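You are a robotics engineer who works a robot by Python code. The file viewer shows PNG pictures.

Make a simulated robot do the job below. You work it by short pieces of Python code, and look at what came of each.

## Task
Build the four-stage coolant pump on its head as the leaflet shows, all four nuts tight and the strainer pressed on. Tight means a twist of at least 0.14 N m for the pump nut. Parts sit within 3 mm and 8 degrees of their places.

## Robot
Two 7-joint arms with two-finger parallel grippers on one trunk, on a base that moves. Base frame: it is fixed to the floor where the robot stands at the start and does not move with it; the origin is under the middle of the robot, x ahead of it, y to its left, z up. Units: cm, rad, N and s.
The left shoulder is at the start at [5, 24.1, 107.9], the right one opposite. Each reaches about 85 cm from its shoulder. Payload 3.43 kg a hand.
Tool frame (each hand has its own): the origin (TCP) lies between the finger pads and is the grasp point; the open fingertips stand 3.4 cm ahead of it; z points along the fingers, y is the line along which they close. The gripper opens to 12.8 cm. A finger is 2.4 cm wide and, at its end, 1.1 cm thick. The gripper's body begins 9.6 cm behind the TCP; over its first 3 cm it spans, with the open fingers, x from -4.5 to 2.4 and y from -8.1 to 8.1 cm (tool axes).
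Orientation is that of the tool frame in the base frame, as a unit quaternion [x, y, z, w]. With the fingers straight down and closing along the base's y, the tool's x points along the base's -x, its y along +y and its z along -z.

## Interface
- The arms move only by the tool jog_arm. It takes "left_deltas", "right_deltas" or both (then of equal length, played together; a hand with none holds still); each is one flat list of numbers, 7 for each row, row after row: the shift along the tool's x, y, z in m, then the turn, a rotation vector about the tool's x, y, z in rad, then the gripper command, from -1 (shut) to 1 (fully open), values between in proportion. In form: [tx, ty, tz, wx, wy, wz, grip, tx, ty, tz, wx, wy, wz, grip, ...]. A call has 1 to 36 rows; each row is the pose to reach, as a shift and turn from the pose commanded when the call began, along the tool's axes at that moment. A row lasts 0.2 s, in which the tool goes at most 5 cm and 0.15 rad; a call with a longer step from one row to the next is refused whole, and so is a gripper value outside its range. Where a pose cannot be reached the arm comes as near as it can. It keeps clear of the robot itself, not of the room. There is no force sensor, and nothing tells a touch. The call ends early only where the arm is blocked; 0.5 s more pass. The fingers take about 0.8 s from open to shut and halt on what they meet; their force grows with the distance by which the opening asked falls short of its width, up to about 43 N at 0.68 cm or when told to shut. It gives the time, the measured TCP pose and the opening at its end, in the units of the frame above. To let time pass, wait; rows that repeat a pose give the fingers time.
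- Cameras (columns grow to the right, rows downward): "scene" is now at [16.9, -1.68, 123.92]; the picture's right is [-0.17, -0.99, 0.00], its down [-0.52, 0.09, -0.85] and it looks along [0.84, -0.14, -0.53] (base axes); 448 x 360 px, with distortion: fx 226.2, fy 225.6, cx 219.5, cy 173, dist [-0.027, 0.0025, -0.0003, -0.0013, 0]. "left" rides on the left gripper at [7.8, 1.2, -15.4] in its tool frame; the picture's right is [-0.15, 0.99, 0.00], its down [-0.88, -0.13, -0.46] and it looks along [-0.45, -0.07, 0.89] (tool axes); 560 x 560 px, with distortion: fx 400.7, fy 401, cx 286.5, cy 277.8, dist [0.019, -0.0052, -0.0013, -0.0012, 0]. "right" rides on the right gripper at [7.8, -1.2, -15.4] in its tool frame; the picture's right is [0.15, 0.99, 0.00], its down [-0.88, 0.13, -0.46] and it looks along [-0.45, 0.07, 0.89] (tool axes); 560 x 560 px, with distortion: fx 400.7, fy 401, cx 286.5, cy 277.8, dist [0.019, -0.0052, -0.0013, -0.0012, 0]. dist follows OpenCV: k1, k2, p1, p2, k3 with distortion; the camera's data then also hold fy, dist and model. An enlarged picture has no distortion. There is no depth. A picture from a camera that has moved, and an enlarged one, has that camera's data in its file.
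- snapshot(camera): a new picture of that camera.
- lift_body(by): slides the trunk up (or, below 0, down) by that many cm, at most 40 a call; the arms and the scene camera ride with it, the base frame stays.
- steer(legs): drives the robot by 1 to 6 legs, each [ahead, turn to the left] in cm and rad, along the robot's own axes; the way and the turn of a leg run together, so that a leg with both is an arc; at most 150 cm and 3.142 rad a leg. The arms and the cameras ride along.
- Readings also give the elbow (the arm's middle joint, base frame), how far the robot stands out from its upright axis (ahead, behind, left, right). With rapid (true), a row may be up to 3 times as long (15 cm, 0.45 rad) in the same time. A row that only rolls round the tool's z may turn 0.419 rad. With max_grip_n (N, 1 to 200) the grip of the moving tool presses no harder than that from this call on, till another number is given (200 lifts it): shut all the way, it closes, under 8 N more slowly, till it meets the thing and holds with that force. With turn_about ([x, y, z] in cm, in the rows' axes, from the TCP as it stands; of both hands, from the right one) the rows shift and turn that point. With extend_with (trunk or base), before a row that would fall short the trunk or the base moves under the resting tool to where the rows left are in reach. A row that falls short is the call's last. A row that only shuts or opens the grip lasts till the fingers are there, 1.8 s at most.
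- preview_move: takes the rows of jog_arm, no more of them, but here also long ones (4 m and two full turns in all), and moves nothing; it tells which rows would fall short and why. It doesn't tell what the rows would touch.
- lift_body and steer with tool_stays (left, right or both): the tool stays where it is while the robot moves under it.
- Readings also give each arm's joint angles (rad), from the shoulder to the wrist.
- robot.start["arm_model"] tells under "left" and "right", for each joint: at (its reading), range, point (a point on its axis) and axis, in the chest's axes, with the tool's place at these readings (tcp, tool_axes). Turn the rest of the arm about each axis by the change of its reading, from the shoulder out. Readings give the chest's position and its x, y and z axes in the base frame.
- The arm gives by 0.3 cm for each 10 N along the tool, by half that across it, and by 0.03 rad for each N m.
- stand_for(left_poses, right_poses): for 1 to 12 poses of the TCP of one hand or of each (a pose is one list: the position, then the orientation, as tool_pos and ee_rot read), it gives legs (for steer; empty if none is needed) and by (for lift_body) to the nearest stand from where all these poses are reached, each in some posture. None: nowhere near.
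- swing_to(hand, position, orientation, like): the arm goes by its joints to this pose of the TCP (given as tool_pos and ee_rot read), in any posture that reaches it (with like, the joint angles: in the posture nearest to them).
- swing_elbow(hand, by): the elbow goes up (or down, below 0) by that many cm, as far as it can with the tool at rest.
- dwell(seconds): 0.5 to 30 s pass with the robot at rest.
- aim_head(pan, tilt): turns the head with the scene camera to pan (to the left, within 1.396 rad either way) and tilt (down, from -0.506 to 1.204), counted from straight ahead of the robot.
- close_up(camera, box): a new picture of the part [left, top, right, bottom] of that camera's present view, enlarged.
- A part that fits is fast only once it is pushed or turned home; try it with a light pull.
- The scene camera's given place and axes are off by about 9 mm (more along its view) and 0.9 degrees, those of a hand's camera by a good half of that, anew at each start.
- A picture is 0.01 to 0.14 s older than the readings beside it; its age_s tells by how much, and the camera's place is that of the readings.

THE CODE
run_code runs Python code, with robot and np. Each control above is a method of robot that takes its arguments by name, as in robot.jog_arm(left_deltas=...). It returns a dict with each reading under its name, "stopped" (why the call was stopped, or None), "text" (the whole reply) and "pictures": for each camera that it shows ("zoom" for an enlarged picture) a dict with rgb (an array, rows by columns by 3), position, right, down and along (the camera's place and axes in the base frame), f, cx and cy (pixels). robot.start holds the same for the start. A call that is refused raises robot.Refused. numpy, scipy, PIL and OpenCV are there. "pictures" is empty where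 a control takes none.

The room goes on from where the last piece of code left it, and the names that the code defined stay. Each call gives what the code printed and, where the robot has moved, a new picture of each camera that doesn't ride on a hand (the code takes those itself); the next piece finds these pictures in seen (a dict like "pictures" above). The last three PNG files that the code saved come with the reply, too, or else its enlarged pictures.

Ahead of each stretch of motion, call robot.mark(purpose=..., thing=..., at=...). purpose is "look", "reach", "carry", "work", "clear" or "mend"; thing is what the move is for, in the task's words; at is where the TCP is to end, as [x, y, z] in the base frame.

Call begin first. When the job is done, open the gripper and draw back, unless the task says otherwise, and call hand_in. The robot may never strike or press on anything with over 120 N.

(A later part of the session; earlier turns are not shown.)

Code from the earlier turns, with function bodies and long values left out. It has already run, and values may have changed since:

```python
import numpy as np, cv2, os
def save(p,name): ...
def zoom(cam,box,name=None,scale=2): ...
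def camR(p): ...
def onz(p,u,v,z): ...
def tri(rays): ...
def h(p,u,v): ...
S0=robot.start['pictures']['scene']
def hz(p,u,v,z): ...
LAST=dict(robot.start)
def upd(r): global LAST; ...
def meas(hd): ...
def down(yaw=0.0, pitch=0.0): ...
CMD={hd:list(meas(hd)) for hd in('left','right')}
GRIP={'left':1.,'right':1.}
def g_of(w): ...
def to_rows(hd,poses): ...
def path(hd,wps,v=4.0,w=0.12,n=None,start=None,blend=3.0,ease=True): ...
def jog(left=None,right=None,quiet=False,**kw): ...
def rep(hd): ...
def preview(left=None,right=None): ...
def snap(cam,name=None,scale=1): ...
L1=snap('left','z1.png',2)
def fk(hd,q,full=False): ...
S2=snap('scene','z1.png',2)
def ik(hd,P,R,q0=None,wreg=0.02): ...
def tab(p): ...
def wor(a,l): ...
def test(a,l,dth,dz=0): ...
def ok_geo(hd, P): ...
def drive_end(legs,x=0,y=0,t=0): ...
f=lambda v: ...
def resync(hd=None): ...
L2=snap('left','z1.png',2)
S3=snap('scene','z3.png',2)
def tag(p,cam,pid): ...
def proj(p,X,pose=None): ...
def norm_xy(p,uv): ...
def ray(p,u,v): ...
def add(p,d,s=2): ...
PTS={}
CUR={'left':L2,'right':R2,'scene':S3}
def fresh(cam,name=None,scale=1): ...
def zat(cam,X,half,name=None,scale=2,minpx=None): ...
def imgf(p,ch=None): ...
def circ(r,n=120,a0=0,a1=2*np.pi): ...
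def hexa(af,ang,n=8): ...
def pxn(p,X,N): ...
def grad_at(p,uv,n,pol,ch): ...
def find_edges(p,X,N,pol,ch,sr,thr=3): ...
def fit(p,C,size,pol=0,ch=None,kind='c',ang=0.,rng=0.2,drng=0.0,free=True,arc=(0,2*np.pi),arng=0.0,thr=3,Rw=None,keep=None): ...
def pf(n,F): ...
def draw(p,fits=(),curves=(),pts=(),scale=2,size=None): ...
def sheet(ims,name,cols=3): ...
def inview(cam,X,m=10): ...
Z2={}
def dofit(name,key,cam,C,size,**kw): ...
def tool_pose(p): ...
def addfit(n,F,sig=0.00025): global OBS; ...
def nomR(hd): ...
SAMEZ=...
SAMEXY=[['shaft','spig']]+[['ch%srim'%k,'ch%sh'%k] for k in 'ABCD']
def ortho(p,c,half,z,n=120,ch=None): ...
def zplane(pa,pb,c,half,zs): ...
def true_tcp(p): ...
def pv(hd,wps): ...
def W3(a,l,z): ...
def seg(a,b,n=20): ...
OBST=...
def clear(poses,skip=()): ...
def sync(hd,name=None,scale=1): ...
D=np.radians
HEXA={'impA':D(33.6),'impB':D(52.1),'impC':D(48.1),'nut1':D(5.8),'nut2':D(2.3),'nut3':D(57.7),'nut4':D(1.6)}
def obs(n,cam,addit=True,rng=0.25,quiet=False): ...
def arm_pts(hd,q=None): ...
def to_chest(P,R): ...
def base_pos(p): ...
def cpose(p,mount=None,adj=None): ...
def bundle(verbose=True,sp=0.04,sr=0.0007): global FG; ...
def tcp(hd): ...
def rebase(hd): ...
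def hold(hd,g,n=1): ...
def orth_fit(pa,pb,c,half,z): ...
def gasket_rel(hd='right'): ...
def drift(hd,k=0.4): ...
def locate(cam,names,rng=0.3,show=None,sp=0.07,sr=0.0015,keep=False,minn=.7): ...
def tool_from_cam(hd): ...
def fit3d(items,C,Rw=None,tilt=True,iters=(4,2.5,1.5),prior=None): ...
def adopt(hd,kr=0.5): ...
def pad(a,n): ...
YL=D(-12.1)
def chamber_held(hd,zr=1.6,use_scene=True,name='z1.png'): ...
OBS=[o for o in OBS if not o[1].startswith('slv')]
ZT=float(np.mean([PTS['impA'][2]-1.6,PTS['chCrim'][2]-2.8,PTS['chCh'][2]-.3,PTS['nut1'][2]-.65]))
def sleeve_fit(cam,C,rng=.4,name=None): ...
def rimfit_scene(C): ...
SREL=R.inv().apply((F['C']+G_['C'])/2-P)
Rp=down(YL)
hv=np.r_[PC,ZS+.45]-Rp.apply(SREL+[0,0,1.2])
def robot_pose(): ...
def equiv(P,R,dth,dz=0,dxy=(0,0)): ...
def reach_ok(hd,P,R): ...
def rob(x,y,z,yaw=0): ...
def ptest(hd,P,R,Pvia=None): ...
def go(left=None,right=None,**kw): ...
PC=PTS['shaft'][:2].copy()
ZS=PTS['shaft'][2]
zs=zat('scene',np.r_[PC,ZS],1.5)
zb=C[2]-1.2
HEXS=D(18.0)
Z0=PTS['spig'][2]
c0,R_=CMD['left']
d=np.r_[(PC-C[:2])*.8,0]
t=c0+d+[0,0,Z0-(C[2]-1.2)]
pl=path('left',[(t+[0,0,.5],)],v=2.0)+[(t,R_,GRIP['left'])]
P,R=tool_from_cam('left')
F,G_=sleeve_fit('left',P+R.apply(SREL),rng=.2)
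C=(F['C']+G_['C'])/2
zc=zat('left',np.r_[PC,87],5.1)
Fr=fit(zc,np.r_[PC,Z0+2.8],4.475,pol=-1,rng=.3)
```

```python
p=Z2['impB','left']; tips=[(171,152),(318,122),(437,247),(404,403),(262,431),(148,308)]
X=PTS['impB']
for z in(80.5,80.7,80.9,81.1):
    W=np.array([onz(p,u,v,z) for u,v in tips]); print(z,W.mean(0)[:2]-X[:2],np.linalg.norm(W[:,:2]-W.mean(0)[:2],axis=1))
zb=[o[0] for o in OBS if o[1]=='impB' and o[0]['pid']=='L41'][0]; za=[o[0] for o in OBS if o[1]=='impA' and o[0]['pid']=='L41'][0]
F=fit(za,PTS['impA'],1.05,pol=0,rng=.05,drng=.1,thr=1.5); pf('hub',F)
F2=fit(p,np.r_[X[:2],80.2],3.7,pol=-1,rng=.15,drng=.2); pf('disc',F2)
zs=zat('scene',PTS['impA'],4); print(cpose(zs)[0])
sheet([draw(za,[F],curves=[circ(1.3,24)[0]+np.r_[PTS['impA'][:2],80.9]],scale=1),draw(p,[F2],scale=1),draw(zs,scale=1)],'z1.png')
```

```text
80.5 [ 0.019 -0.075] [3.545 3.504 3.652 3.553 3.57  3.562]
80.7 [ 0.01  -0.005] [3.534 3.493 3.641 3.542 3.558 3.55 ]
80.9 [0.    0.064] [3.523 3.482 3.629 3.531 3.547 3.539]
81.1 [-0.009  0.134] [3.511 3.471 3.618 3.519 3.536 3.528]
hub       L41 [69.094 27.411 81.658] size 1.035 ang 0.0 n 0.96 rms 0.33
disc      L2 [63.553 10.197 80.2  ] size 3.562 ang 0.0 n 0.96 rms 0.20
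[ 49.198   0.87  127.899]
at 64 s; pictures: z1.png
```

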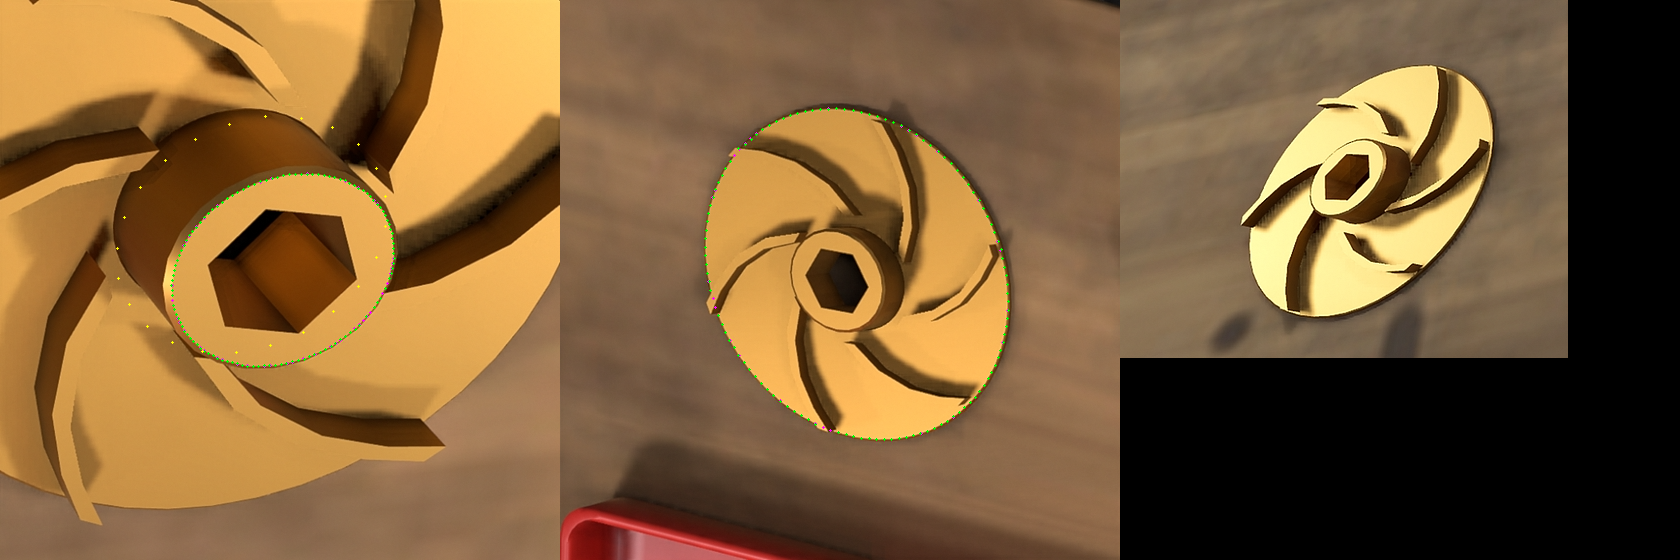

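```python
def wrap60(a): return (a+np.pi/6)%(np.pi/3)-np.pi/6
def leave(hd,w):
    c0,R_=CMD[hd]; return [(c0.copy(),R_,g_of(w))]*2,(c0.copy(),R_,g_of(w))
adopt('left')
X=PTS['impB']; ypick=YL-wrap60(HEXS-HEXA['impB']); print(np.degrees(ypick))
p0,st=leave('left',3.0); c0=st[0]
g=np.r_[X[:2],ZT+.9+3.39]
pl=p0+path('left',[(np.r_[c0[:2],103.6],None,g_of(3.0)),(np.r_[X[:2],103.6],down(ypick),g_of(3.6)),(g,)],v=3.8,blend=2.5,start=st)
print(len(pl),clear(pl))
robot.mark(purpose='clear',thing='sleeve',at=[float(PC[0]),float(PC[1]),103.6])
k=6; r=go(left=pl[:2],minclear=0,quiet=True); fresh('left')
locate('left',['chCh','impC'],minn=.6); zz=zat('left',np.r_[PC,86],1.6)
robot.mark(purpose='reach',thing='impeller',at=[float(x) for x in g])
r=go(left=pl[2:],minclear=0); fresh('left'); fresh('scene'); print(drift('left'))
F=obs('impB','left',addit=False,rng=.4); P,R=tcp('left'); print('in tool',R.inv().apply(F['C']-tool_from_cam('left')[0]))
locate('scene',['rodFL','rodFR','shaft','impC','impD','chCrim'])
zs=zat('scene',np.r_[PC,86],2)
sheet([(np.sqrt(draw(zz,scale=1)/255.)*255).astype(np.uint8),draw(F['p'],[F],scale=1),draw(zs,curves=[circ(.94,40)[0]+np.r_[PC,Z0+1.2]],scale=1)],'z2.png')
```

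```text
-37.99999999999999
18 {'board': (17.94, 'fing-', 1), 'rods': (0.52, 'body', 1)}
locate L56 [('chCh', 0.0)] [ 0.021 -0.009  0.003 -0.12  -0.222  0.15 ]
left t 68.4 pos [63.41 10.17 84.18] err [-0.139 -0.046 -0.125] rot err [ 0.     0.    -0.003] open 3.57 q [1.599, 0.668, -1.923, 2.368, -1.799, 1.321, -1.778]
(array([-0.123, -0.102, -0.114]), array([-0.   ,  0.   , -0.003]))
impB      L57 [63.552 10.223 81.657] size 1.261 ang 52.3 n 1.0 rms 0.07
in tool [-0.041  0.157  2.531]
locate S58 [('rodFL', 0.8), ('rodFR', 0.3), ('shaft', 0.6), ('impC', 0.1), ('impD', 0.3), ('chCrim', 0.4)] [-0.007  0.012 -0.001 -0.205  0.182  0.228]
at 68 s; pictures: scene, z2.png
```

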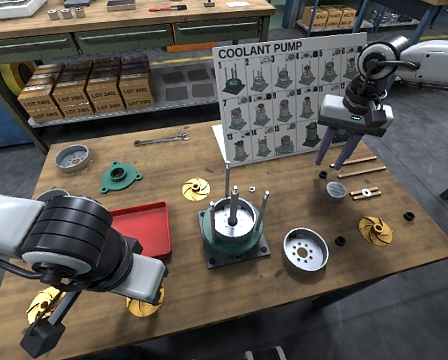

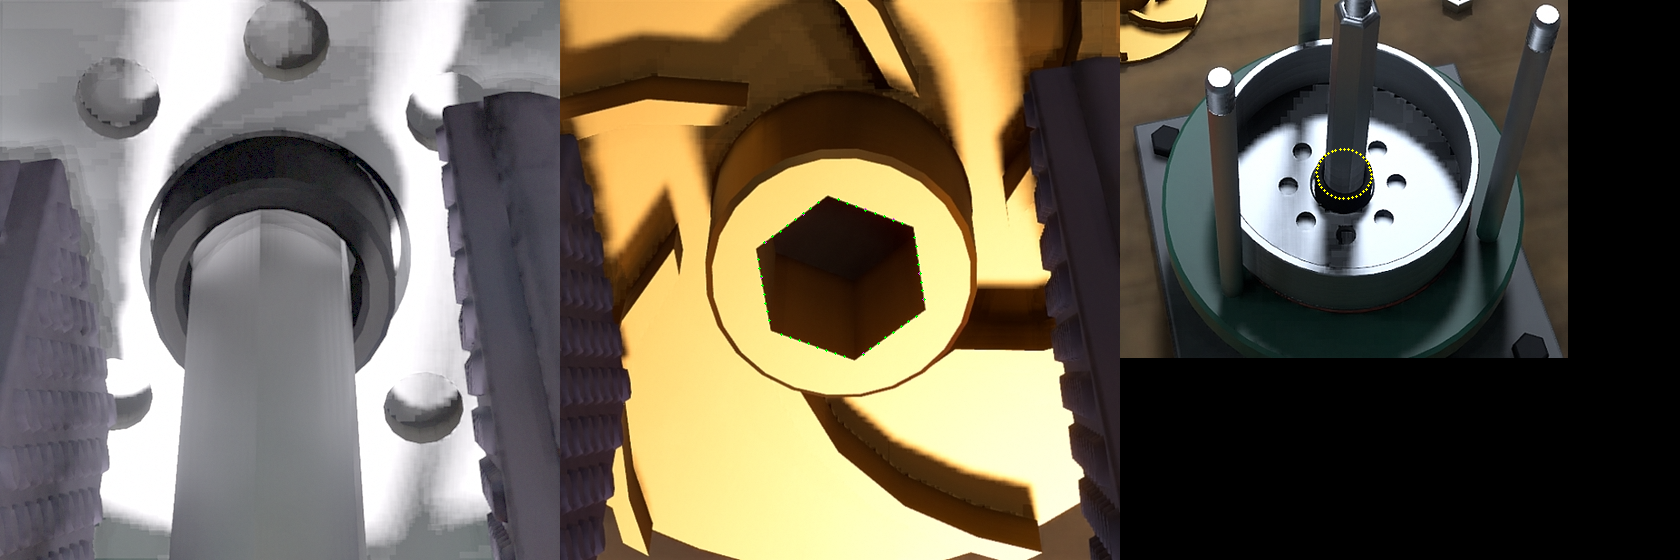

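```python
def hex_in_tool(hd,zt,ang,rng=.3):
    P,R=tool_from_cam(hd); C=P+R.apply([0,0,zt]); z=zat(hd,C,1.5); F=fit(z,C,1.257,kind='h',pol=1,rng=rng,ang=ang,arng=.15)
    yaw=np.arctan2(*(-R.apply([1,0,0]))[1::-1]); return F,R.inv().apply(F['C']-P),F['ang']-yaw
def yaw_of(R): v=-R.apply([1,0,0]); return np.arctan2(v[1],v[0])
def pick_imp(hd,name):
    F=obs(name,hd,addit=False,rng=.4,quiet=True); P,R=tool_from_cam(hd); rel=R.inv().apply(F['C']-P)
    c0,R_=CMD[hd]; t=c0+R_.apply([rel[0],rel[1],0])
    go(**{hd:[(t,R_,g_of(2.8)),(t,R_,g_of(1.95)),(t,R_,g_of(1.95)),(t,R_,g_of(1.95))]}); fresh(hd)
    P,R=tool_from_cam(hd); F,rel,a=hex_in_tool(hd,P[2]-PTS[name][2],HEXA[name]); pf('held',F); print('rel',rel,np.degrees(a)); return rel,a
def drop_pts(*names):
    global OBS
    for n in names:
        OBS=[(o[0],o[1]+'_old' if o[1]==n else o[1],o[2],o[3]) for o in OBS]; PTS[n+'_old']=PTS[n]; GONE.add(n)
        for G_ in SAMEZ+SAMEXY:
            if n in G_: G_[G_.index(n)]=n+'_old'
GONE={'chDrim','chDh'}
def LM(*names): return [n for n in names if n not in GONE]
IREL,IANG=pick_imp('left','impB'); GONE.add('impB')
def hover_imp(hd,ynom,via):
    y=ynom+wrap60(HEXS-IANG-ynom); Rp=down(y); hv=np.r_[PC,ZS+.4]-Rp.apply(IREL+[0,0,1.63]); c0=CMD[hd][0]
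    return path(hd,[(c0+[0,0,7],)]+via+[(np.r_[hv[:2],104.2],Rp),(hv,)],v=3.6,blend=3)
robot.mark(purpose='carry',thing='impeller',at=[float(PC[0]),float(PC[1]),90.5])
pl=hover_imp('left',YL,[(np.r_[65.8,3.5,104.4],down(D(-20)))]); print(len(pl),clear(pl))
r=go(left=pl); fresh('left','z1.png',2); fresh('scene'); print(drift('left'))
def imp_align(hd,name='z2.png'):
    locate(hd,LM('rodFL','rodFR','rodB','nut4','chCrim','impC','impD'),minn=.6)
    locate('scene',LM('rodFL','rodFR','rodB','impA','impC','impD','chCrim','nut3'))
    P,R=tool_from_cam(hd); F,rel,a=hex_in_tool(hd,IREL[2],HEXS); pf('hand',F); print('rel',rel,'was',IREL,'ang',np.degrees(a),np.degrees(IANG))
    zs=zat('scene',F['C'],1.5); Fs=fit(zs,F['C'],1.257,kind='h',pol=1,rng=.15,ang=F['ang'],thr=1.5); pf('scene',Fs)
    X,e=tri([ray(F['p'],*proj(F['p'],F['C'])[0]),ray(zs,*proj(zs,Fs['C'])[0])]); print('stereo',X,e,'offset hand',F['C'][:2]-PC,'stereo',X[:2]-PC,'angle',np.degrees(wrap60(F['ang']-HEXS)))
    zd=zat(hd,F['C']-[0,0,1.4],4.1); Cd,tl,o=fit3d([(zd,3.56,-1.43,-1,'blue' if False else None),(zd,1.035,0,-1,None)],F['C'],iters=(5,2.5,1.5))
    sheet([draw(F['p'],[F],scale=1),draw(zd,o,scale=1),draw(zs,[Fs],scale=1)],name); return F,X
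F,X=imp_align('left')
```

```text
left t 69.5 pos [63.76 10.22 84.31] err [ 0.131 -0.054  0.051] rot err [ 0.    -0.    -0.002] open 2.17 q [1.6, 0.675, -1.923, 2.363, -1.798, 1.321, -1.791]
held      L59 [63.631 10.266 81.657] size 1.264 ang 52.3 n 1.0 rms 0.08
rel [0.089 0.    2.6  ] 90.54502176604134
13 {'board': (21.62, 'fing-', 12), 'rods': (1.57, 'fing-', 12)}
left t 72.5 pos [ 68.43 -10.53 102.35] err [ 0.107 -0.011  0.036] rot err [ 0.001  0.006 -0.003] open 2.17 q [1.927, 0.073, -1.641, 1.562, -1.211, 1.534, -1.588]
(array([ 0.119, -0.045, -0.048]), array([ 0.002,  0.006, -0.003]))
locate L60 [('rodFL', 0.2), ('rodFR', 0.5), ('rodB', 0.3), ('chCrim', 0.5)] [-0.045  0.069 -0.07  -0.369 -0.282  0.303]
locate S61 [('rodFL', 0.5), ('rodFR', 0.2), ('impC', 0.4), ('impD', 0.1), ('chCrim', 0.3), ('nut3', 0.3)] [ 0.     0.017 -0.009 -0.278  0.124  0.09 ]
hand      L60 [ 68.297 -10.465  99.616] size 1.265 ang 17.9 n 0.96 rms 0.17
rel [0.089 0.001 2.601] was [0.089 0.    2.6  ] ang 30.59521018667393 90.54502176604134
scene     S61 [ 68.309 -10.471  99.616] size 1.254 ang 18.1 n 1.0 rms 0.32
stereo [ 68.285 -10.458  99.65 ] [0.0, 0.0] offset hand [0.061 0.034] stereo [0.048 0.041] angle -0.08303384772149279
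fit3d [ 68.289 -10.46   99.632] tilt deg [-0.367 -0.058] [(np.float64(0.7), -0.01), (np.float64(0.88), 0.02)]
at 73 s; pictures: scene, z1.png, z2.png
```

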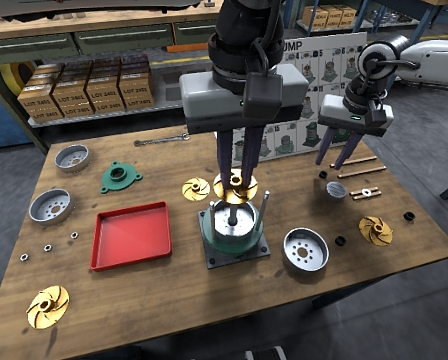

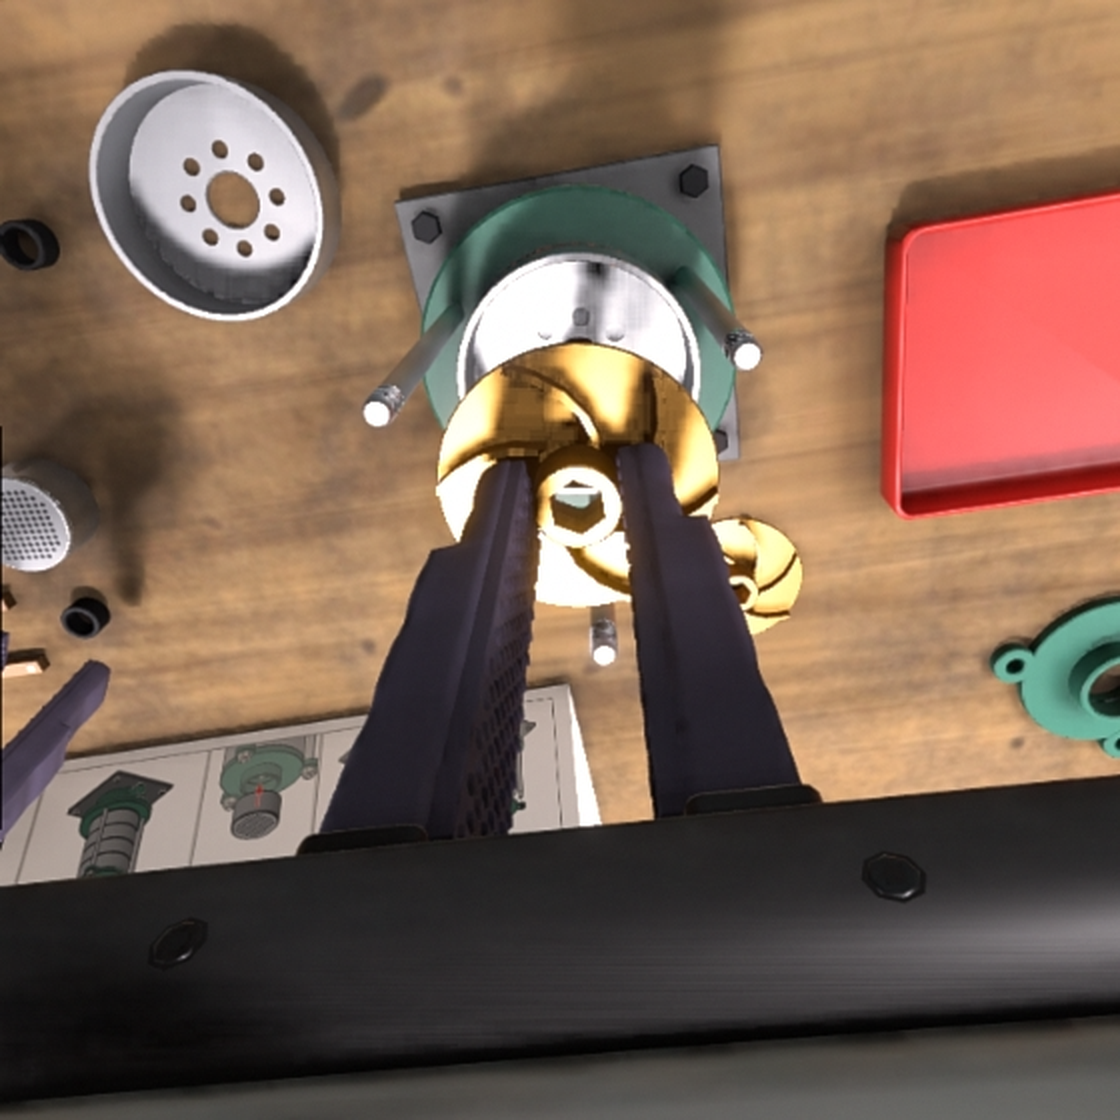

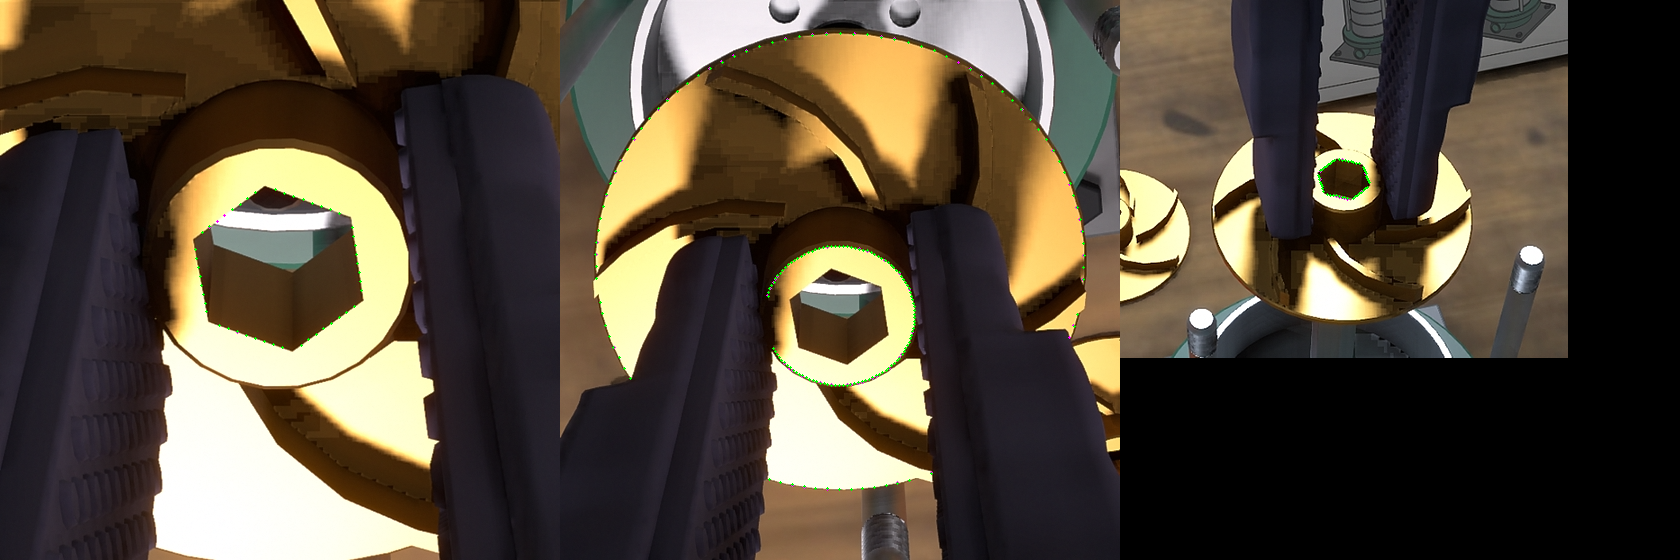

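```python
def imp_enter(hd,C,depth=.6,name='z2.png'):
    adopt(hd); c0,R_=CMD[hd]; d=np.r_[PC-C[:2],0]; zb=C[2]-1.63; t=c0+d+[0,0,96.4-depth-zb]; s=(c0+d+[0,0,-.5],R_,GRIP[hd])
    go(**{hd:[s]+path(hd,[(t,)],v=.5,start=s,ease=False)},minclear=0); fresh(hd); fresh('scene')
    locate(hd,LM('rodFL','rodFR','rodB','shaft','nut4','chCrim','impC'),minn=.6)
    P,R=tool_from_cam(hd); F,rel,a=hex_in_tool(hd,IREL[2],HEXS,rng=.15); pf('hand',F); print('rel',rel,'offset',F['C'][:2]-PC,'tool-cmd',P-CMD[hd][0])
    sheet([draw(F['p'],[F],scale=1),draw(zat('scene',F['C'],1.5),scale=1)],name); return F['C'],P-CMD[hd][0]
C,e=imp_enter('left',(F['C']+X)/2)
```

```text
left t 73.8 pos [ 68.24 -10.64 100.1 ] err [-0.106 -0.11   0.087] rot err [-0.001  0.001 -0.002] open 2.17 q [1.894, 0.075, -1.667, 1.585, -1.244, 1.499, -1.576]
locate L62 [('rodFL', 0.1), ('rodFR', 0.6), ('rodB', 0.2), ('shaft', 0.3), ('chCrim', 0.7)] [ 0.065  0.091  0.023 -2.252 -0.67   0.655]
hand      L62 [ 68.28  -10.472  97.518] size 1.263 ang 17.9 n 1.0 rms 0.14
rel [0.087 0.    2.601] offset [0.043 0.027] tool-cmd [0.035 0.035 0.106]
at 74 s; pictures: scene, z2.png
```

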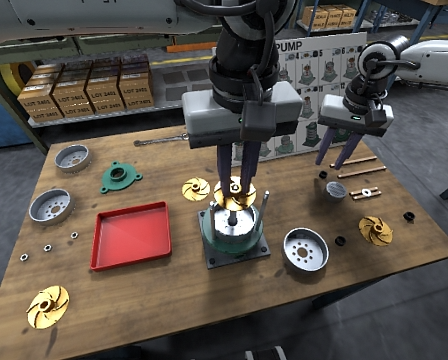

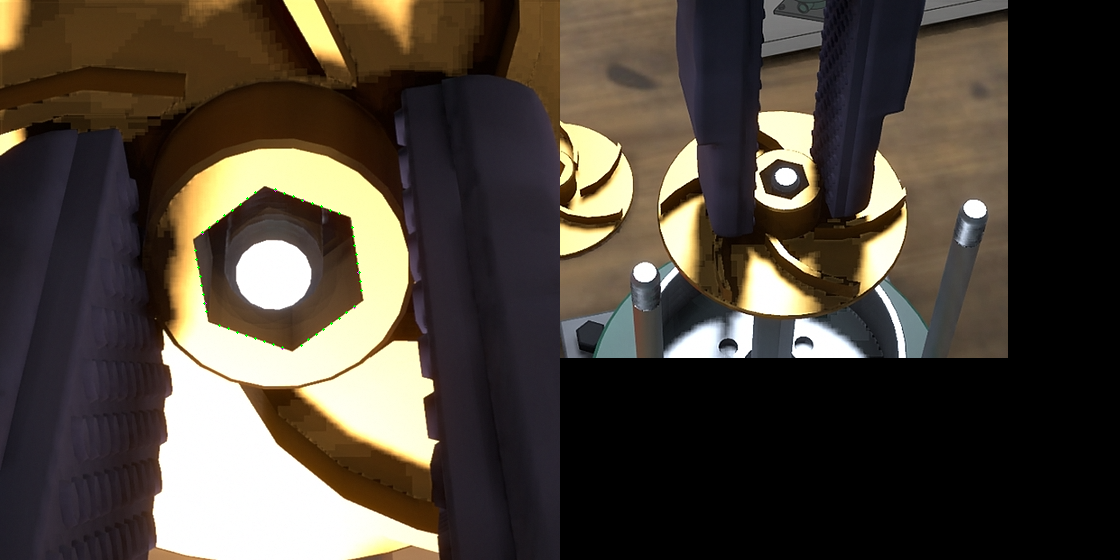

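```python
def imp_down(hd,C,stage,name='z2.png'):
    adopt(hd); c0,R_=CMD[hd]; d=np.r_[(PC-C[:2]),0]; t=c0+d+[0,0,Z0+2.8*stage+.02-C[2]]
    go(**{hd:path(hd,[(t+[0,0,.4],)],v=2.0)+[(t,R_,GRIP[hd])]},minclear=0); fresh(hd); fresh('scene')
    locate(hd,LM('rodFL','rodFR','rodB','shaft','nut4','chCrim','chCh','impC'),minn=.75)
    P,R=tool_from_cam(hd); C=P+R.apply(IREL); zd=zat(hd,C-[0,0,1.],5.1); Cd,tl,o=fit3d([(zd,3.56,-1.43,-1,None),(zd,1.035,0,-1,None)],C,iters=(5,2.5,1.5))
    print('rel',R.inv().apply(Cd-P),'was',IREL,'tool-cmd',P-CMD[hd][0],'want z',Z0+2.8*stage)
    sheet([draw(zd,o,scale=1),draw(zat('scene',C,4),scale=1)],name)
imp_down('left',C,1)
```

```text
left t 75.7 pos [ 68.38 -10.55  90.66] err [ 0.042 -0.029  0.06 ] rot err [0.003 0.    0.001] open 2.17 q [1.758, 0.052, -1.806, 1.613, -1.384, 1.342, -1.541]
locate L64 [('chCh', 0.0)] [ 0.029 -0.003 -0.002 -0.022 -0.333  0.191]
fit3d [ 68.25  -10.54   88.081] tilt deg [-0.405 -0.522] [(np.float64(0.6), -0.01), (np.float64(0.48), 0.02)]
rel [0.114 0.006 2.544] was [0.089 0.    2.6  ] tool-cmd [ 0.038 -0.059  0.025] want z 87.979358370556
at 76 s; pictures: scene, z2.png
```

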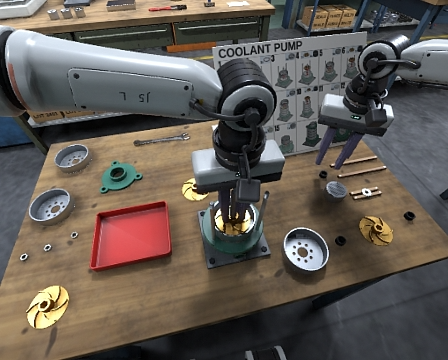

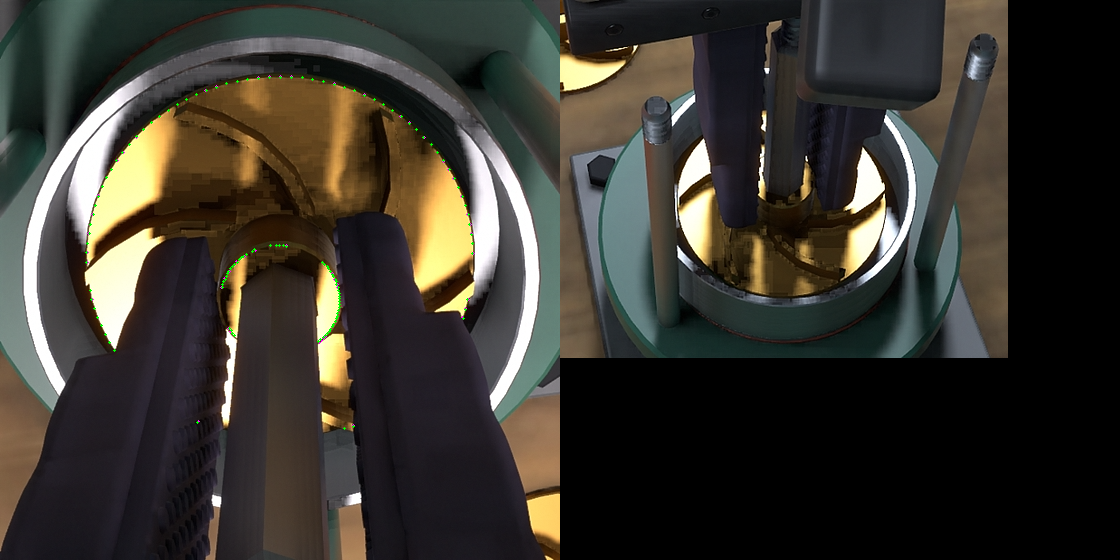

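```python
for a,b in[((725,250),(160,265)),((790,303),(35,146)),((855,370),(135,222)),((897,408),(103,208))]:
    print(tri([h(L2,*a),h(S3,*b)]))
fresh('right'); CMD['right']=list(tcp('right')); drift('right',.5)
F,G_=sleeve_fit('right',PTS['slvC']+[0,0,.0],name='z1.png'); P,R=tool_from_cam('right'); print(P,CMD['right'][0],np.degrees(yaw_of(R)))
snap('right','z2.png')
```

```text
(array([66.396, 40.876, 90.235]), [0.32, 0.32])
(array([ 67.02 ,  42.082, 103.812]), [0.09, 0.09])
(array([75.321, 52.712, 83.212]), [0.48, 0.48])
(array([77.213, 56.8  , 83.586]), [0.44, 0.44])
slv o     R66 [ 72.546 -40.463  81.215] size 0.940 ang 0.0 n 1.0 rms 0.45
slv i     R66 [ 72.544 -40.464  81.215] size 0.790 ang 0.0 n 0.93 rms 0.57
[ 72.878 -40.289  87.956] [ 72.871 -40.274  87.961] -44.72153981511428
at 76 s; pictures: z1.png, z2.png
```

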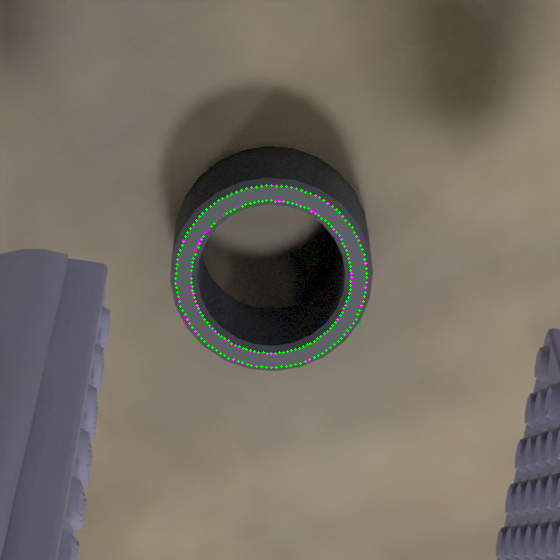

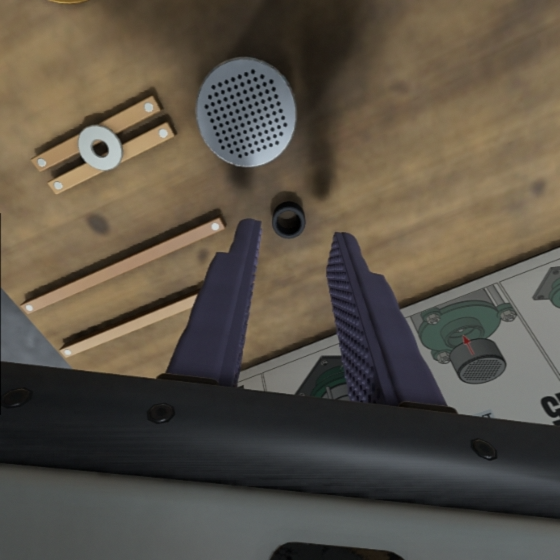

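```python
A=hz(L2,790,303,103.8); B_=hz(L2,897,0,103.8); C_=hz(L2,1118,358,103.8); A2=hz(L2,805,287,103.8)
u=(B_-A)/np.linalg.norm(B_-A); v=(C_-A2)/np.linalg.norm(C_-A2); print(A,B_,C_,u,v,np.degrees(np.arccos(u@v)))
o,d=h(L2,1118,358); t=((A2-o)@u)/(d@u); print('far edge point if square',o+d*t)
print('near corner',hz(L1,1055,297,103.8),'S2',hz(S2,110,45,90.2),hz(S3,20,500,90.2))
for q in([1.6,.675,-1.923,2.363,-1.798,1.321,-1.791],LAST['left_joint angles']): print(arm_pts('left',q)[[1,3,5]])
for n,z in(('impA',84.3),('chAh',84.4),('nut1',83.6),('chBh',84.4)):
    e,q=ik('left',*to_chest(np.r_[PTS[n][:2],z],down(YL)),q0=np.array([1.7,.5,-1.9,2.0,-1.6,1.3,-1.8])); print(n,round(e,3),q,arm_pts('left',q)[3])
im=L2['rgb'][0:260,340:560].astype(float); im=np.clip((im-150)*2.4,0,255).astype(np.uint8); sheet([cv2.resize(im,None,fx=2.5,fy=2.5),cv2.resize(S0['rgb'][150:360,0:150],None,fx=3,fy=3)],'z1.png')
```

```text
[ 66.948  42.13  103.8  ] [ 55.062  44.556 103.8  ] [ 69.007  58.414 103.8  ] [-0.98  0.2   0.  ] [0.176 0.984 0.   ] 88.59590234156471
far edge point if square [70.103 61.828 98.662]
near corner [ 39.594  37.235 103.8  ] S2 [60.568 34.003 90.2  ] [44.544 42.451 90.2  ]
[[ 44.914  27.749 115.528]
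 [ 74.502  37.184 115.579]
 [ 63.745  10.213 107.756]]
[[ 44.914  27.749 115.528]
 [ 73.991  18.227 120.851]
 [ 68.582 -10.641 114.395]]
impA 0.0 [ 1.669  1.438 -2.007  2.418 -1.82   1.339 -2.041] [ 59.753  55.03  115.262]
chAh 0.0 [ 1.653  0.982 -1.93   1.506 -1.504  1.284 -2.541] [ 70.246  45.696 116.36 ]
nut1 0.0 [ 1.697  1.355 -1.99   1.952 -1.658  1.286 -2.444] [ 61.965  53.705 115.78 ]
chBh 1.99 [ 1.452  0.418 -1.598  0.474 -1.571  1.404 -2.972] [ 75.733  29.305 112.026]
at 76 s; pictures: z1.png
```

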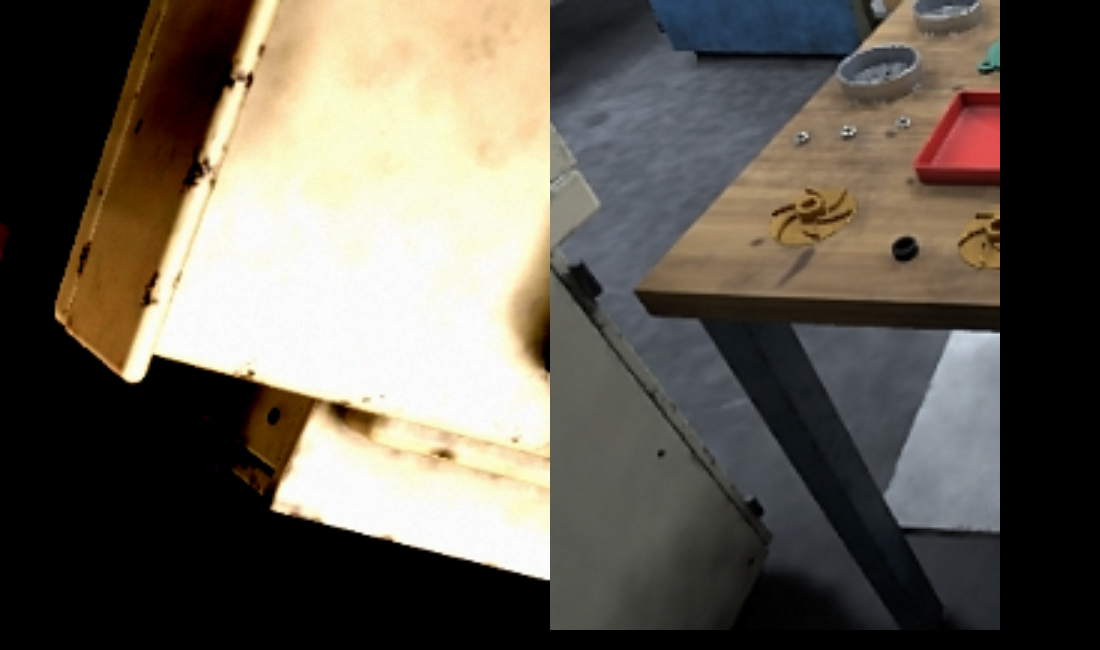

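```python
OBST['hood']=np.concatenate([seg([67,42,z],[35,48.6,z],25) for z in(90,94,98,101,104)]+[seg([67,42,z],[71,62,z],15) for z in(90,97,104)])
sC=(F['C']+G_['C'])/2; YR=D(-45); gr=np.r_[sC[:2],ZT+.5+3.39]
adopt('left'); p0,st=leave('left',3.2); c0=st[0]; X=PTS['chArim']; g=np.r_[X[:2],84.42]
pl=p0+path('left',[(np.r_[c0[:2],103.6],None,g_of(3.2)),(np.r_[X[0]-6,X[1]-9,101],down(YL),g_of(10.6)),(np.r_[X[:2],92],None,None),(g,)],v=3.9,blend=3,start=st)
pr=path('right',[(np.r_[sC[:2],86.3],down(YR),g_of(3.0)),(gr,)],v=1.5)
pr=[(CMD['right'][0].copy(),CMD['right'][1],GRIP['right'])]*(len(pl)-len(pr)-3)+pr+[(gr,down(YR),g_of(1.8))]*3
print(len(pl),clear(pl))
robot.mark(purpose='reach',thing='chamber',at=[float(x) for x in g])
r=go(left=pl,right=pr); print(r['left_elbow'])
for c in CUR: fresh(c)
print(drift('left'),drift('right'))
P,R=tool_from_cam('right'); F,G_=sleeve_fit('right',sC); SREL=R.inv().apply((F['C']+G_['C'])/2-P); print('sleeve in tool',SREL)
Fd=obs('chArim','left',addit=False,rng=.4); P,R=tool_from_cam('left'); crel=R.inv().apply(Fd['C']-P); print('chamber in tool',crel)
locate('scene',LM('rodFL','rodFR','shaft','impA','impC','impD','chCrim'))
def stack_check(stage):
    zs=zat('scene',np.r_[PC,Z0+2.8*stage-1],5); print('want',Z0+2.8*stage)
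    C1,t1,o1=fit3d([(zs,4.465,0,-1,None)],np.r_[PC,Z0+2.8*stage],tilt=False)
    C2,t2,o2=fit3d([(zs,3.56,-1.43,-1,'blue' if 0 else None),(zs,1.035,0,-1,None)],np.r_[PC,Z0+2.8*stage],tilt=False)
    zh=zat('scene',np.r_[PC,Z0+2.8*stage],1.5); o,_=cpose(zh); v=(o[:2]-PC)/np.linalg.norm(o[:2]-PC)
    Fh=fit(zh,np.r_[PC,Z0+2.8*stage],1.035,pol=-1,rng=.3,free=False,keep=lambda X:X[:,:2]@v>-.3); off=(Fh['C'][:2]-PC)@v; pf('hub',Fh)
    print('hub top z if on the axis',Z0+2.8*stage-off*(o[2]-Fh['C'][2])/np.linalg.norm(o[:2]-PC)); return draw(zs,o1+o2,scale=1),draw(zh,[Fh],scale=1)
sheet([(np.sqrt(draw(F['p'],[F,G_],scale=1)/255.)*255).astype(np.uint8),draw(Fd['p'],[Fd],scale=1),*stack_check(1)],'z1.png',2)
```

```text
21 {'board': (18.3, 'fing-', 1), 'rods': (1.56, 'fing+', 1), 'hood': (17.29, 'upper', 17)}
left t 80.7 pos [91.26 26.13 84.39] err [-0.267 -0.033 -0.03 ] rot err [-0.007 -0.005  0.001] open 10.64 q [1.597, 1.002, -1.848, 1.518, -1.543, 1.307, -2.538]
right t 80.7 pos [ 72.66 -40.32  83.99] err [0.115 0.143 0.085] rot err [-0.003 -0.003  0.001] open 1.93 q [1.674, 0.852, -1.981, 1.457, -1.464, 1.246, -2.093]
[69.95, 46.21, 115.54]
(array([-0.224,  0.018, -0.139]), array([-0.007, -0.005, -0.001])) (array([0.04 , 0.192, 0.107]), array([-0.002, -0.002,  0.004]))
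slv o     R68 [ 72.592 -40.293  81.215] size 0.940 ang 0.0 n 0.87 rms 0.50
slv i     R68 [ 72.593 -40.287  81.215] size 0.790 ang 0.0 n 0.72 rms 0.51
sleeve in tool [ 0.003 -0.016  2.793]
chArim    L67 [91.423 26.139 82.817] size 4.475 ang 0.0 n 1.0 rms 0.24
chamber in tool [-0.122  0.006  1.487]
locate S69 [('rodFL', 0.5), ('rodFR', 0.0), ('shaft', 0.4), ('impC', 0.2), ('impD', 0.2), ('chCrim', 0.5)] [ 0.     0.012 -0.002 -0.206  0.276  0.13 ]
want 87.979358370556
fit3d [ 68.279 -10.491  88.009] tilt deg [-0. -0.] [(np.float64(0.75), 0.01)]
fit3d [ 68.282 -10.519  88.049] tilt deg [-0. -0.] [(np.float64(0.82), -0.01), (np.float64(0.55), -0.1)]
hub       S69 [ 68.229 -10.475  87.979] size 1.035 ang 0.0 n 0.7 rms 0.42
hub top z if on the axis 87.94611055339352
at 81 s; pictures: scene, z1.png
```

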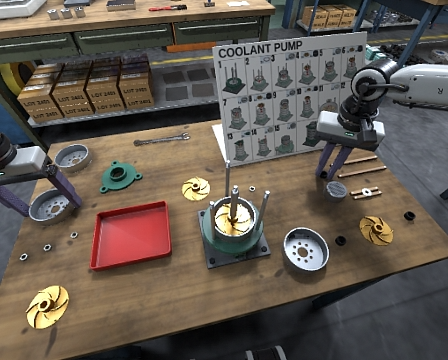

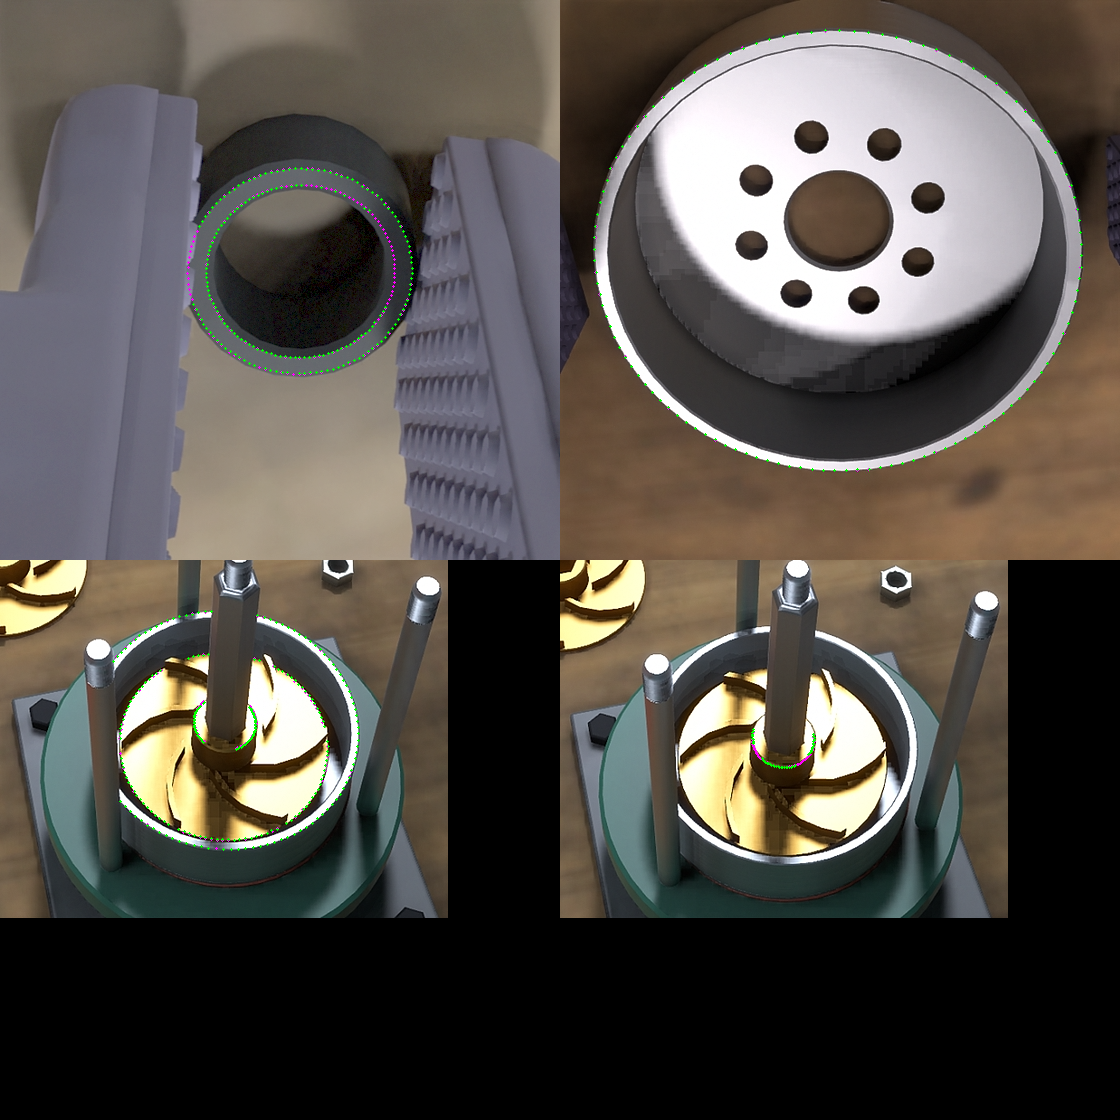

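```python
def chamber_carry(hd,crel,via,yaw):
    c0,R_=CMD[hd]; t=c0+R_.apply([crel[0],crel[1],0])
    go(**{hd:[(t,R_,g_of(8.6))]*3})
    assert 8.7<LAST[hd+'_opening']<9.1
    zh=98.33+.55+crel[2]+2.8
    robot.mark(purpose='carry',thing='chamber',at=[float(PC[0]),float(PC[1]),float(Z0+2.8*STAGE+crel[2])])
    pp=path(hd,[(t+[0,0,8],)]+via+[(np.r_[PC,zh+1.1],down(yaw)),(np.r_[PC,zh],)],v=3.6,blend=4.0); print(len(pp),clear(pp))
    go(**{hd:pp}); fresh(hd); fresh('scene'); print(drift(hd))
    locate(hd,LM('rodFL','rodFR','rodB','nut4','chCrim','impC','impD'),minn=.6)
    locate('scene',LM('rodFL','rodFR','impA','impC','impD','chCrim','chCh','nut3'))
    return chamber_held(hd,crel[2])
STAGE=2; GONE|={'chArim','chAh'}
C,B=chamber_carry('left',crel,[(np.r_[76,3,104.6],)],YL)
```

```text
left t 81.6 pos [91.58 26.06 84.43] err [ 0.022 -0.09   0.065] rot err [-0.006 -0.005 -0.001] open 8.99 q [1.599, 0.997, -1.847, 1.51, -1.539, 1.311, -2.541]
17 {'board': (20.44, 'body', 12), 'rods': (2.02, 'fing-', 16), 'hood': (17.25, 'upper', 2)}
left t 85.4 pos [ 68.29 -10.44 103.22] err [0.054 0.059 0.053] rot err [-0.005 -0.006  0.001] open 8.99 q [1.948, 0.077, -1.63, 1.567, -1.203, 1.543, -1.573]
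(array([ 0.086,  0.062, -0.094]), array([-0.004, -0.005,  0.   ]))
locate L70 [('rodFL', 0.2), ('chCrim', 0.3)] [-0.014  0.023  0.037 -0.763 -0.046  0.744]
locate S71 [('impC', 0.5), ('impD', 0.1), ('chCrim', 0.2), ('chCh', 0.2), ('nut3', 0.2)] [ 0.003  0.001 -0.001 -0.073  0.334 -0.02 ]
fit3d [ 68.212 -10.42  101.583] tilt deg [0.311 0.321] [(np.float64(0.94), 0.08), (np.float64(1.0), 0.15), (np.float64(0.88), -0.12)]
rim offset [-0.024  0.079] bottom [-0.04   0.094] 98.78 in tool [ 0.1   -0.014  1.559] tool tilt [-0.002 -0.003  0.001] tool-cmd [0.034 0.054 0.013]
at 85 s; pictures: scene, z1.png
```

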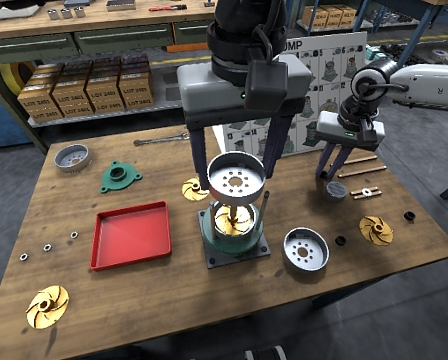

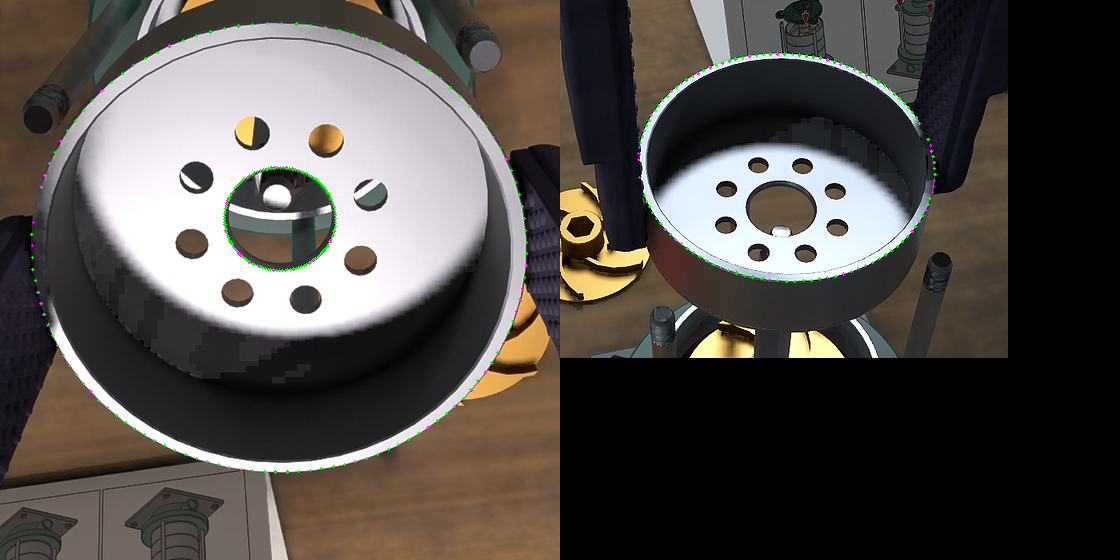

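```python
def chamber_down(hd,B,zr,gap=.22):
    c0,R_=CMD[hd]; d=np.r_[PC-B[:2],0]; t=c0+d+[0,0,Z0+2.8*(STAGE-1)+.02+gap-B[2]]
    pp=path(hd,[(c0+d-[0,0,min(.6,(c0[2]-t[2])/2)],),(t,)],v=2.2,blend=.3); go(**{hd:pp}); fresh(hd); fresh('scene')
    locate(hd,LM('rodFL','rodFR','shaft','nut4','chCrim','chCh','impC'),minn=.6)
    locate('scene',LM('rodFL','rodFR','impA','impC','impD','chCrim','chCh','nut3'))
    return chamber_held(hd,zr)
C,B=chamber_down('left',B,1.56)
```

```text
left t 87.3 pos [ 68.37 -10.56  92.62] err [0.059 0.008 0.054] rot err [0.006 0.002 0.003] open 8.99 q [1.789, 0.059, -1.78, 1.621, -1.358, 1.37, -1.529]
locate L72 [('rodFL', 0.2), ('nut4', 0.2), ('chCh', 0.2), ('impC', 0.2)] [ 0.03   0.086  0.037 -1.357 -0.753  1.071]
locate S73 [('impD', 0.1), ('chCrim', 0.3), ('chCh', 0.3), ('nut3', 0.0)] [ 0.002 -0.003 -0.001 -0.066  0.069  0.156]
fit3d [ 68.29  -10.487  91.053] tilt deg [0.617 0.605] [(np.float64(0.87), 0.0), (np.float64(0.76), 0.03), (np.float64(0.66), -0.08)]
rim offset [0.054 0.012] bottom [0.024 0.042] 88.25 in tool [ 0.098 -0.016  1.574] tool tilt [0.003 0.003 0.002] tool-cmd [0.081 0.076 0.061]
at 87 s; pictures: scene, z1.png
```

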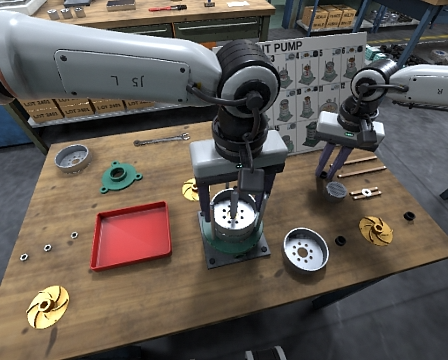

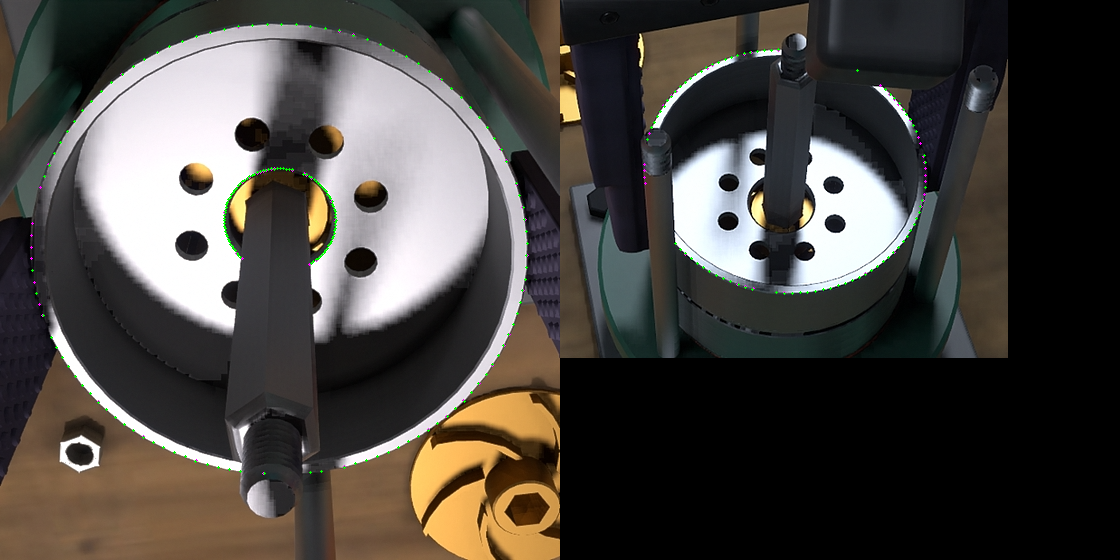

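```python
def chamber_set(hd,B):
    c0,R_=CMD[hd]; d=np.r_[PC-B[:2],0]; t=c0+d+[0,0,Z0+2.8*(STAGE-1)+.0-B[2]]
    go(**{hd:[(c0+d-[0,0,.05],R_,GRIP[hd]),(t,R_,GRIP[hd]),(t,R_,GRIP[hd]),(t,R_,g_of(10.0))]}); fresh(hd); fresh('scene')
    locate(hd,LM('rodFL','rodFR','shaft','nut4','chCrim','chCh','impC'),minn=.6)
    locate('scene',LM('rodFL','rodFR','impA','impC','impD','chCrim','chCh','nut3'))
    return chamber_held(hd,tool_from_cam(hd)[0][2]-Z0-2.8*STAGE)
C,B=chamber_set('left',B)
robot.mark(purpose='look',thing='cabinet beside the bench',at=[float(x) for x in CMD['left'][0]])
upd(robot.aim_head(pan=1.15,tilt=0.4)); Scab=fresh('scene','z2.png',2); print(Scab['position'])
```

```text
left t 88.6 pos [ 68.45 -10.56  92.24] err [ 0.164  0.051 -0.052] rot err [-0.001  0.     0.003] open 9.98 q [1.784, 0.059, -1.785, 1.623, -1.365, 1.363, -1.527]
locate L74 [('rodFL', 0.2), ('nut4', 0.3), ('chCh', 0.1), ('impC', 0.5)] [-0.063  0.065  0.037 -1.497 -1.261 -0.936]
locate S75 [('impD', 0.2), ('chCrim', 0.2), ('chCh', 0.4), ('nut3', 0.1)] [ 0.002 -0.006 -0.002 -0.06   0.016  0.039]
fit3d [ 68.284 -10.606  90.802] tilt deg [0.149 0.248] [(np.float64(0.95), 0.04), (np.float64(0.78), 0.06), (np.float64(0.7), -0.07)]
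rim offset [ 0.047 -0.106] bottom [ 0.035 -0.099] 88.0 in tool [ 0.089 -0.112  1.513] tool tilt [-0.     0.002  0.001] tool-cmd [0.108 0.099 0.023]
[ 46.41  11.96 133.2 ]
at 90 s; pictures: scene, z1.png, z2.png
```

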